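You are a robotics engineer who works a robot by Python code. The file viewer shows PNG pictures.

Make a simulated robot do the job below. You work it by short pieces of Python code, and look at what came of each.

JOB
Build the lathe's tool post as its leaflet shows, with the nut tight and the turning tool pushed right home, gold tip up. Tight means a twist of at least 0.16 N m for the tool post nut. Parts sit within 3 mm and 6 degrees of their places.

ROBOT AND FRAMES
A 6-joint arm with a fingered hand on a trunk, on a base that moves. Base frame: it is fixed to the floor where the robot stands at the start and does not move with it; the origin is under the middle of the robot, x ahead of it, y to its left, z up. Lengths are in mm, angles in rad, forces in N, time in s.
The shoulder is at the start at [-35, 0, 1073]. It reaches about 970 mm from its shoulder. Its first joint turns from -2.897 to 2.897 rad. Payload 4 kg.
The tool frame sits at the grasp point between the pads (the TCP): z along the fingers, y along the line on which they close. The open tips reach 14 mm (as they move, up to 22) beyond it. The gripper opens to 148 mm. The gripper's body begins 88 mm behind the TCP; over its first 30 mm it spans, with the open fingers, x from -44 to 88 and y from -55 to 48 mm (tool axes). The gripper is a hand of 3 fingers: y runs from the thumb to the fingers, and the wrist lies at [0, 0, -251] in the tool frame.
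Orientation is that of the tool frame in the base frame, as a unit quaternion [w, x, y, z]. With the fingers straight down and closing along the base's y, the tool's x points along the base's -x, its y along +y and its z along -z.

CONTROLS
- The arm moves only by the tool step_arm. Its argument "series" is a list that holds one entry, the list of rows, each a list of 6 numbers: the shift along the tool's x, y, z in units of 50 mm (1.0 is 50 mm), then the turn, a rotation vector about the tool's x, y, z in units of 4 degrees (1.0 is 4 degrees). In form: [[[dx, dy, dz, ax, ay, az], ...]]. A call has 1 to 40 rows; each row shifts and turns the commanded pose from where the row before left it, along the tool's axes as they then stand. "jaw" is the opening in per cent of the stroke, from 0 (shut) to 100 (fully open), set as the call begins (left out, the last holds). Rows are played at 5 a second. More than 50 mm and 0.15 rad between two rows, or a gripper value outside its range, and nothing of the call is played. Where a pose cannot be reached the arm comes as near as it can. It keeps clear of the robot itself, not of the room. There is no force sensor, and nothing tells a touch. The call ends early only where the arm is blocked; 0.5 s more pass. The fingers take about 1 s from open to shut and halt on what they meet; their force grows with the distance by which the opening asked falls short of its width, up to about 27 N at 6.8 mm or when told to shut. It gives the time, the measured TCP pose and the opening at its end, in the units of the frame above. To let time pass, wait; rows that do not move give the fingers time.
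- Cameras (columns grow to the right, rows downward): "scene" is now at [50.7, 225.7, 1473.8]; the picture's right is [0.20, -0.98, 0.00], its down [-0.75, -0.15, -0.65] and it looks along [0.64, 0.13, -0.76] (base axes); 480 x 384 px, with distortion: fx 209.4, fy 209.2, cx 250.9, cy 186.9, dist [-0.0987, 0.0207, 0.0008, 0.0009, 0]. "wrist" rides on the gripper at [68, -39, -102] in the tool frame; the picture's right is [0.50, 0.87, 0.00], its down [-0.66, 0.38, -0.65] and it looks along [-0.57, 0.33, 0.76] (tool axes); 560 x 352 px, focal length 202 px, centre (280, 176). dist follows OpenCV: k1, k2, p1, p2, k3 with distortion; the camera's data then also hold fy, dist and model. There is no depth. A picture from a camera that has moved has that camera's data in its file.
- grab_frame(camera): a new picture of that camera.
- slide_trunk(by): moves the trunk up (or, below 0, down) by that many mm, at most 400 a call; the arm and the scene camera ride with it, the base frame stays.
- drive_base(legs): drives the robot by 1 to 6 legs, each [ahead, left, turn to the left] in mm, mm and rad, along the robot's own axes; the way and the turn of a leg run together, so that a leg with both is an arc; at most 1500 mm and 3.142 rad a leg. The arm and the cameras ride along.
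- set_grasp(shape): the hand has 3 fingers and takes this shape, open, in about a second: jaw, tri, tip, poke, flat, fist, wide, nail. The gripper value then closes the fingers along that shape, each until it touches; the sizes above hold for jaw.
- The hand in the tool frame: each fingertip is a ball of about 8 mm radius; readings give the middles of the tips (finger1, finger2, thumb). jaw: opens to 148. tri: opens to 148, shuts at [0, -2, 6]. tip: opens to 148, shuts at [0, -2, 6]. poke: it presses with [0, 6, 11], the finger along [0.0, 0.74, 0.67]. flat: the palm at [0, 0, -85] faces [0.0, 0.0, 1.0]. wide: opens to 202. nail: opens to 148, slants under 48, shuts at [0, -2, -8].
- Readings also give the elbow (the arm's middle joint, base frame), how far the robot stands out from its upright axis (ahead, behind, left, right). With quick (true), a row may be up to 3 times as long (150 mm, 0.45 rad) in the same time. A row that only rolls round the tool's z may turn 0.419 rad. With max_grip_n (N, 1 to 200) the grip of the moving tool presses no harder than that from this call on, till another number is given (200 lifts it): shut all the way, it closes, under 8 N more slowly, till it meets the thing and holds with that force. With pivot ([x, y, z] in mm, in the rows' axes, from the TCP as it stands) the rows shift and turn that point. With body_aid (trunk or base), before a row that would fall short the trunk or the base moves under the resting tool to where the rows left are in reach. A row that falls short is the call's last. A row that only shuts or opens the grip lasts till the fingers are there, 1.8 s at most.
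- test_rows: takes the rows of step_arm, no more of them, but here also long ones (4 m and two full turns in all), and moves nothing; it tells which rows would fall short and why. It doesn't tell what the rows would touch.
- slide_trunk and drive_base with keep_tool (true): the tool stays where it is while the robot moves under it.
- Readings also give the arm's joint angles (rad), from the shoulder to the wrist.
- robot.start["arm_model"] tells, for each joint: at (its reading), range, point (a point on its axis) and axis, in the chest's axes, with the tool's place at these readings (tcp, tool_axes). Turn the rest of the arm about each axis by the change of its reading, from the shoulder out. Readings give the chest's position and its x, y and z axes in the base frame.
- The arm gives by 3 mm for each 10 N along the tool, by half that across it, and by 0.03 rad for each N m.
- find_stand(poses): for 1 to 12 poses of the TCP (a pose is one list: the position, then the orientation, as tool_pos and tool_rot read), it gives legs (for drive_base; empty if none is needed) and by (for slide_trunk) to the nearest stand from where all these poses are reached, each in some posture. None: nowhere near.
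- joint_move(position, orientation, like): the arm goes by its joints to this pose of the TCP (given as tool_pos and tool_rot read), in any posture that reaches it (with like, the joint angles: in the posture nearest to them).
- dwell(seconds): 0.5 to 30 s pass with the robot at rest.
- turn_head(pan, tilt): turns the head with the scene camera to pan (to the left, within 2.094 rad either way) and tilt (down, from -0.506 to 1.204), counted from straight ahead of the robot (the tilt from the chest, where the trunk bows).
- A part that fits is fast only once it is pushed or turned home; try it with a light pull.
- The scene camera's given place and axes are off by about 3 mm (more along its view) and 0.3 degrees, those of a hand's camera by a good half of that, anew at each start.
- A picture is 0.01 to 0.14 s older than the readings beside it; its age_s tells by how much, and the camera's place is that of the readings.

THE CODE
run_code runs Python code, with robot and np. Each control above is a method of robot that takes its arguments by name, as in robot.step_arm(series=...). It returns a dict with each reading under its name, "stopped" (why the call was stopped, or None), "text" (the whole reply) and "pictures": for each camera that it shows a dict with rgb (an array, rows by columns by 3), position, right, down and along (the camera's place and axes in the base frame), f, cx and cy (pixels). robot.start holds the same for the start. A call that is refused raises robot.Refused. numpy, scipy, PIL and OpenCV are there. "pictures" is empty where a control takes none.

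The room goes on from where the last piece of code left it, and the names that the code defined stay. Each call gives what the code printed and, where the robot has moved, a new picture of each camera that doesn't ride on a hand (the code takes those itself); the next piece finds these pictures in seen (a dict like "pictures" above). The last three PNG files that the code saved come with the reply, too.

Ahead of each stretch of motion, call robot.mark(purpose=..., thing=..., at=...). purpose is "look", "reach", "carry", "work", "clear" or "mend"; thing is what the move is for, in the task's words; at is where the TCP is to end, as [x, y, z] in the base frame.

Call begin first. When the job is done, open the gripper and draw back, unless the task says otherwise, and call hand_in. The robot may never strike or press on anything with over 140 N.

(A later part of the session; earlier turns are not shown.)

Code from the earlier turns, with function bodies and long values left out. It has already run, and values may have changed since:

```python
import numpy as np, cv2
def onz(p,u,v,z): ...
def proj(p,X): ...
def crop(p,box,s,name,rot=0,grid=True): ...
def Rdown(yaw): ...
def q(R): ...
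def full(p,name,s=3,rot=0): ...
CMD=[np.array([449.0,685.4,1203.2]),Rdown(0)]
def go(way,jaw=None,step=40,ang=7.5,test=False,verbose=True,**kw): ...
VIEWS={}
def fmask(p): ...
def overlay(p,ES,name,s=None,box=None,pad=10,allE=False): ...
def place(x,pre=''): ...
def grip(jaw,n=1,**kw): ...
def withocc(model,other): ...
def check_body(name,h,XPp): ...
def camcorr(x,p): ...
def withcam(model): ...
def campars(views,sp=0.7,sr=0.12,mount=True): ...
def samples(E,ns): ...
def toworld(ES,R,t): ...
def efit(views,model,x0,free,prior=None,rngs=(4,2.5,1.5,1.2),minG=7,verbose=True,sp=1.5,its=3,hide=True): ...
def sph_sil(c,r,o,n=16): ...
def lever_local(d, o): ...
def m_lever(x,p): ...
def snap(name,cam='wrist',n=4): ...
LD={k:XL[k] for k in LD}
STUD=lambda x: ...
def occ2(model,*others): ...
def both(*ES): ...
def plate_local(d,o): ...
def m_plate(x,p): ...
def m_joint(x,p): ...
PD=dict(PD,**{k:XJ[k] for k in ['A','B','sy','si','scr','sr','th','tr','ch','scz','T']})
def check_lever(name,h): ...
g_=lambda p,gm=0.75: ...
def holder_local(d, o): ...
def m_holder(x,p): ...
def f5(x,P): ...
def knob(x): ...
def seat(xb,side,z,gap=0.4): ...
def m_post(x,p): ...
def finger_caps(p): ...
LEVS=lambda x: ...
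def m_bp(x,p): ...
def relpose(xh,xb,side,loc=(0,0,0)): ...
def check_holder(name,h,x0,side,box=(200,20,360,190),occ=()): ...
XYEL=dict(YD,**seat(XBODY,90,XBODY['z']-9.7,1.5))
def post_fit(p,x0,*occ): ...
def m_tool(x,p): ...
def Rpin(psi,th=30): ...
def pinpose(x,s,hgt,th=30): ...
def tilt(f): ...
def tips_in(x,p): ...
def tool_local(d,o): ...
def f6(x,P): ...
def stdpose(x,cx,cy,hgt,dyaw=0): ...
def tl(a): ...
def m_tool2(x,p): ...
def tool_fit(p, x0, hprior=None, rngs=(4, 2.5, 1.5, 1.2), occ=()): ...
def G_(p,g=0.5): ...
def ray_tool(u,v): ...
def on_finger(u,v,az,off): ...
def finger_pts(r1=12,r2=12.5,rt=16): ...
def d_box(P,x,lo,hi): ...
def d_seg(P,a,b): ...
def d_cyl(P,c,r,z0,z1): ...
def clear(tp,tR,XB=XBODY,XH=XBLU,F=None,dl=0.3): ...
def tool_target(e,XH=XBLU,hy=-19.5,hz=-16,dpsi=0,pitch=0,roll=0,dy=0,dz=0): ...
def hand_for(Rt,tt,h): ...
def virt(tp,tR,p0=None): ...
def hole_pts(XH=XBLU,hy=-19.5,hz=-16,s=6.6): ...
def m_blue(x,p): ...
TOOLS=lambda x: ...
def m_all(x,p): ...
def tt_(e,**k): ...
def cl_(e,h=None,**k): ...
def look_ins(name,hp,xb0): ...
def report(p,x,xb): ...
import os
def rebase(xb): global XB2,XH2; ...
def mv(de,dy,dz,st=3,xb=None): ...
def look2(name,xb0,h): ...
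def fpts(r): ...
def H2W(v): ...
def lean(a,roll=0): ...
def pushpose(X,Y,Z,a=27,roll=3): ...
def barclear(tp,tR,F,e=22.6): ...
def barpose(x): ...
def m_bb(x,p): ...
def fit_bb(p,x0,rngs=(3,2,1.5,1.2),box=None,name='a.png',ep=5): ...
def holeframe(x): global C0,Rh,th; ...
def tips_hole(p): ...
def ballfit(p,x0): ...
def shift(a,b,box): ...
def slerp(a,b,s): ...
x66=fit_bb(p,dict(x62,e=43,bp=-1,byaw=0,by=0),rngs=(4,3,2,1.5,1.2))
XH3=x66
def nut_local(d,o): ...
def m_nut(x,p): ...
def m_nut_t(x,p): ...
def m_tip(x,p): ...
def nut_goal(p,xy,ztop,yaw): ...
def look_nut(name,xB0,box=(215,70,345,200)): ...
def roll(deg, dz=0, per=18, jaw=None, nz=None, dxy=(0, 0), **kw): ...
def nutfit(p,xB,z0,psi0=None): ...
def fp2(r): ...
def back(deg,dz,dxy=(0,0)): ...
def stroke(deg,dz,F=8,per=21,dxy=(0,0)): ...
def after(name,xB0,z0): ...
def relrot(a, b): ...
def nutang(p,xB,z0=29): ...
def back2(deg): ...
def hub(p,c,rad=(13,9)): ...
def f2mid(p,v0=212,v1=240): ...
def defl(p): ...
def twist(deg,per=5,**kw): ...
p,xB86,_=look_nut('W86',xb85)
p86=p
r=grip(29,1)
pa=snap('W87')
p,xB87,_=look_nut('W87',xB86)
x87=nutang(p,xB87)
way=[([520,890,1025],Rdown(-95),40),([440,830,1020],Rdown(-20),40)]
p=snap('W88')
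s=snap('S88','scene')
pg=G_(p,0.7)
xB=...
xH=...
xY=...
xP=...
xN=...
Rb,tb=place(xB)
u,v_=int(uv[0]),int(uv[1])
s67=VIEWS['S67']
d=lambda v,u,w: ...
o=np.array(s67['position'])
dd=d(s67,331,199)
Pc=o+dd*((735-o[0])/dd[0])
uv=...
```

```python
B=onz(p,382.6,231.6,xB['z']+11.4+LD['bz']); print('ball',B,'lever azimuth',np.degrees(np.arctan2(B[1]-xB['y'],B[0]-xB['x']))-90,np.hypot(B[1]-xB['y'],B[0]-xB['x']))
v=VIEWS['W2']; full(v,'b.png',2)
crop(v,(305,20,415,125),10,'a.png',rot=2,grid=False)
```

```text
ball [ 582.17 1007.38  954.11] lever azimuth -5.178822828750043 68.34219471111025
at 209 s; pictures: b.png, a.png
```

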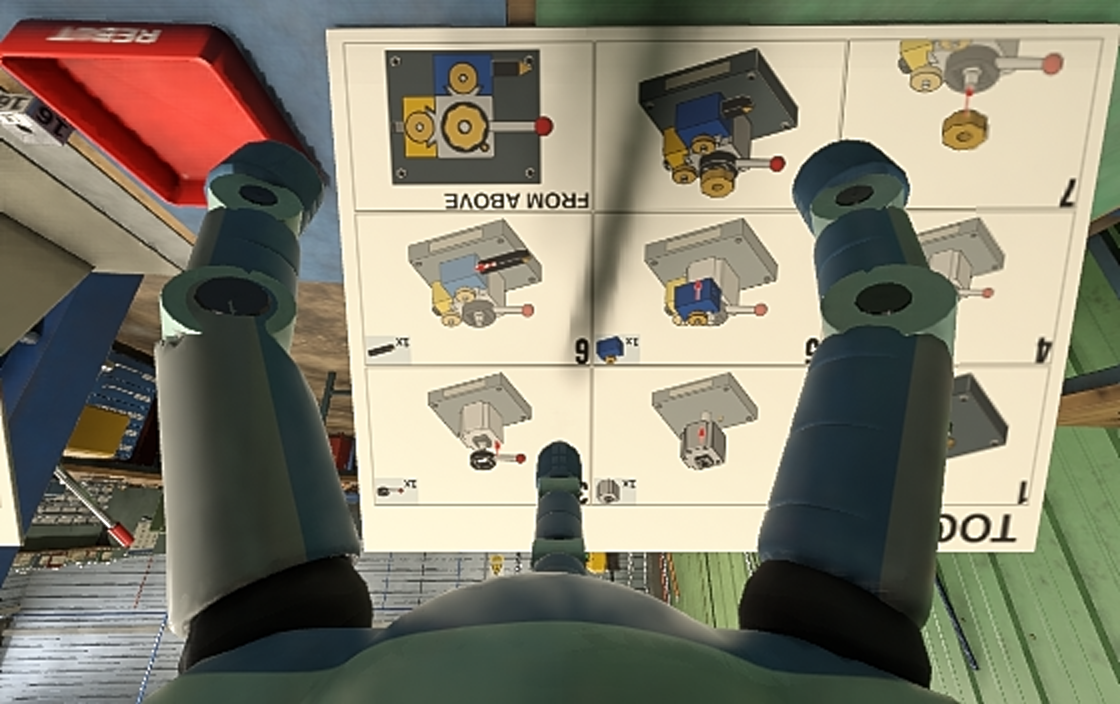

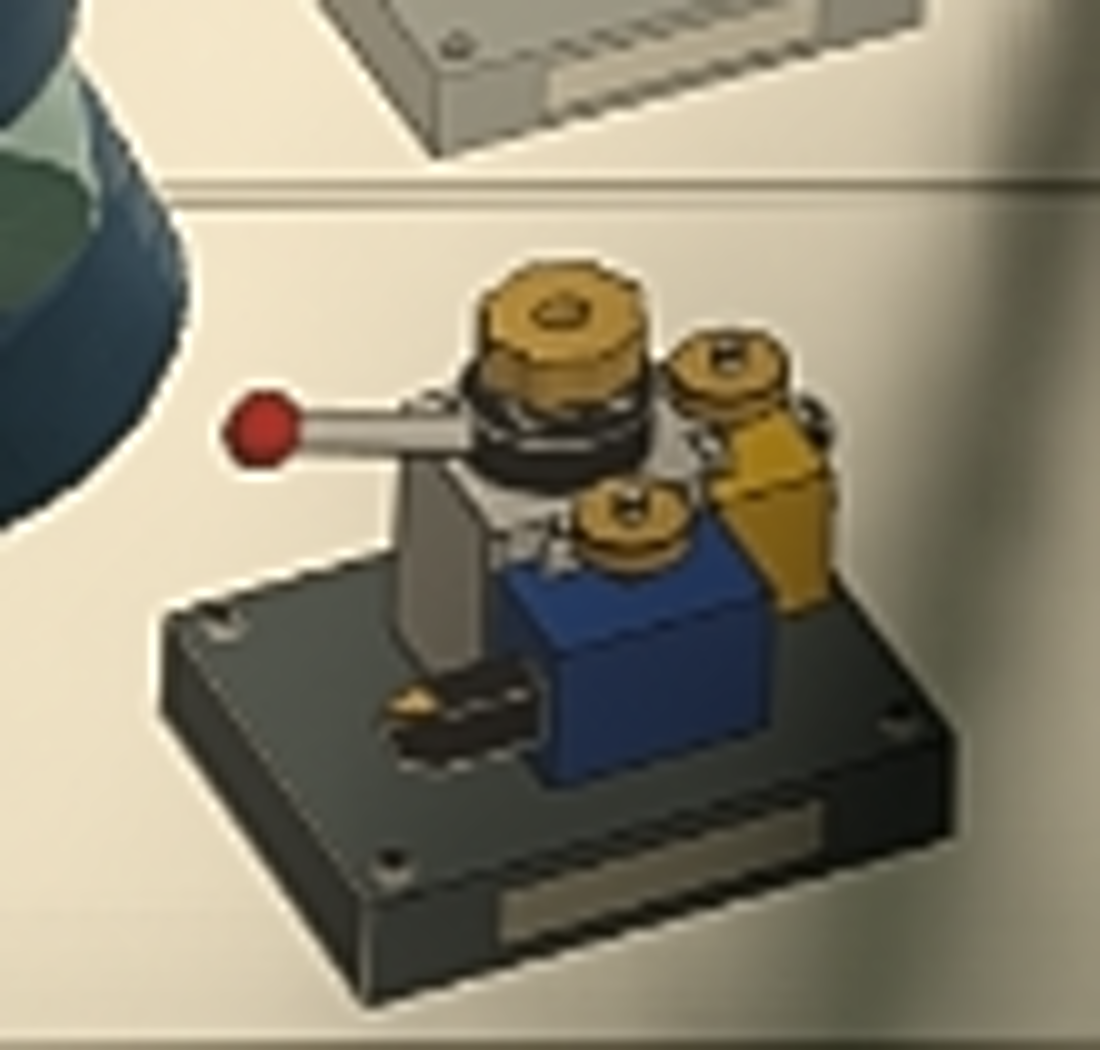

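Request:
hand_in()

```text
Handed in.
```

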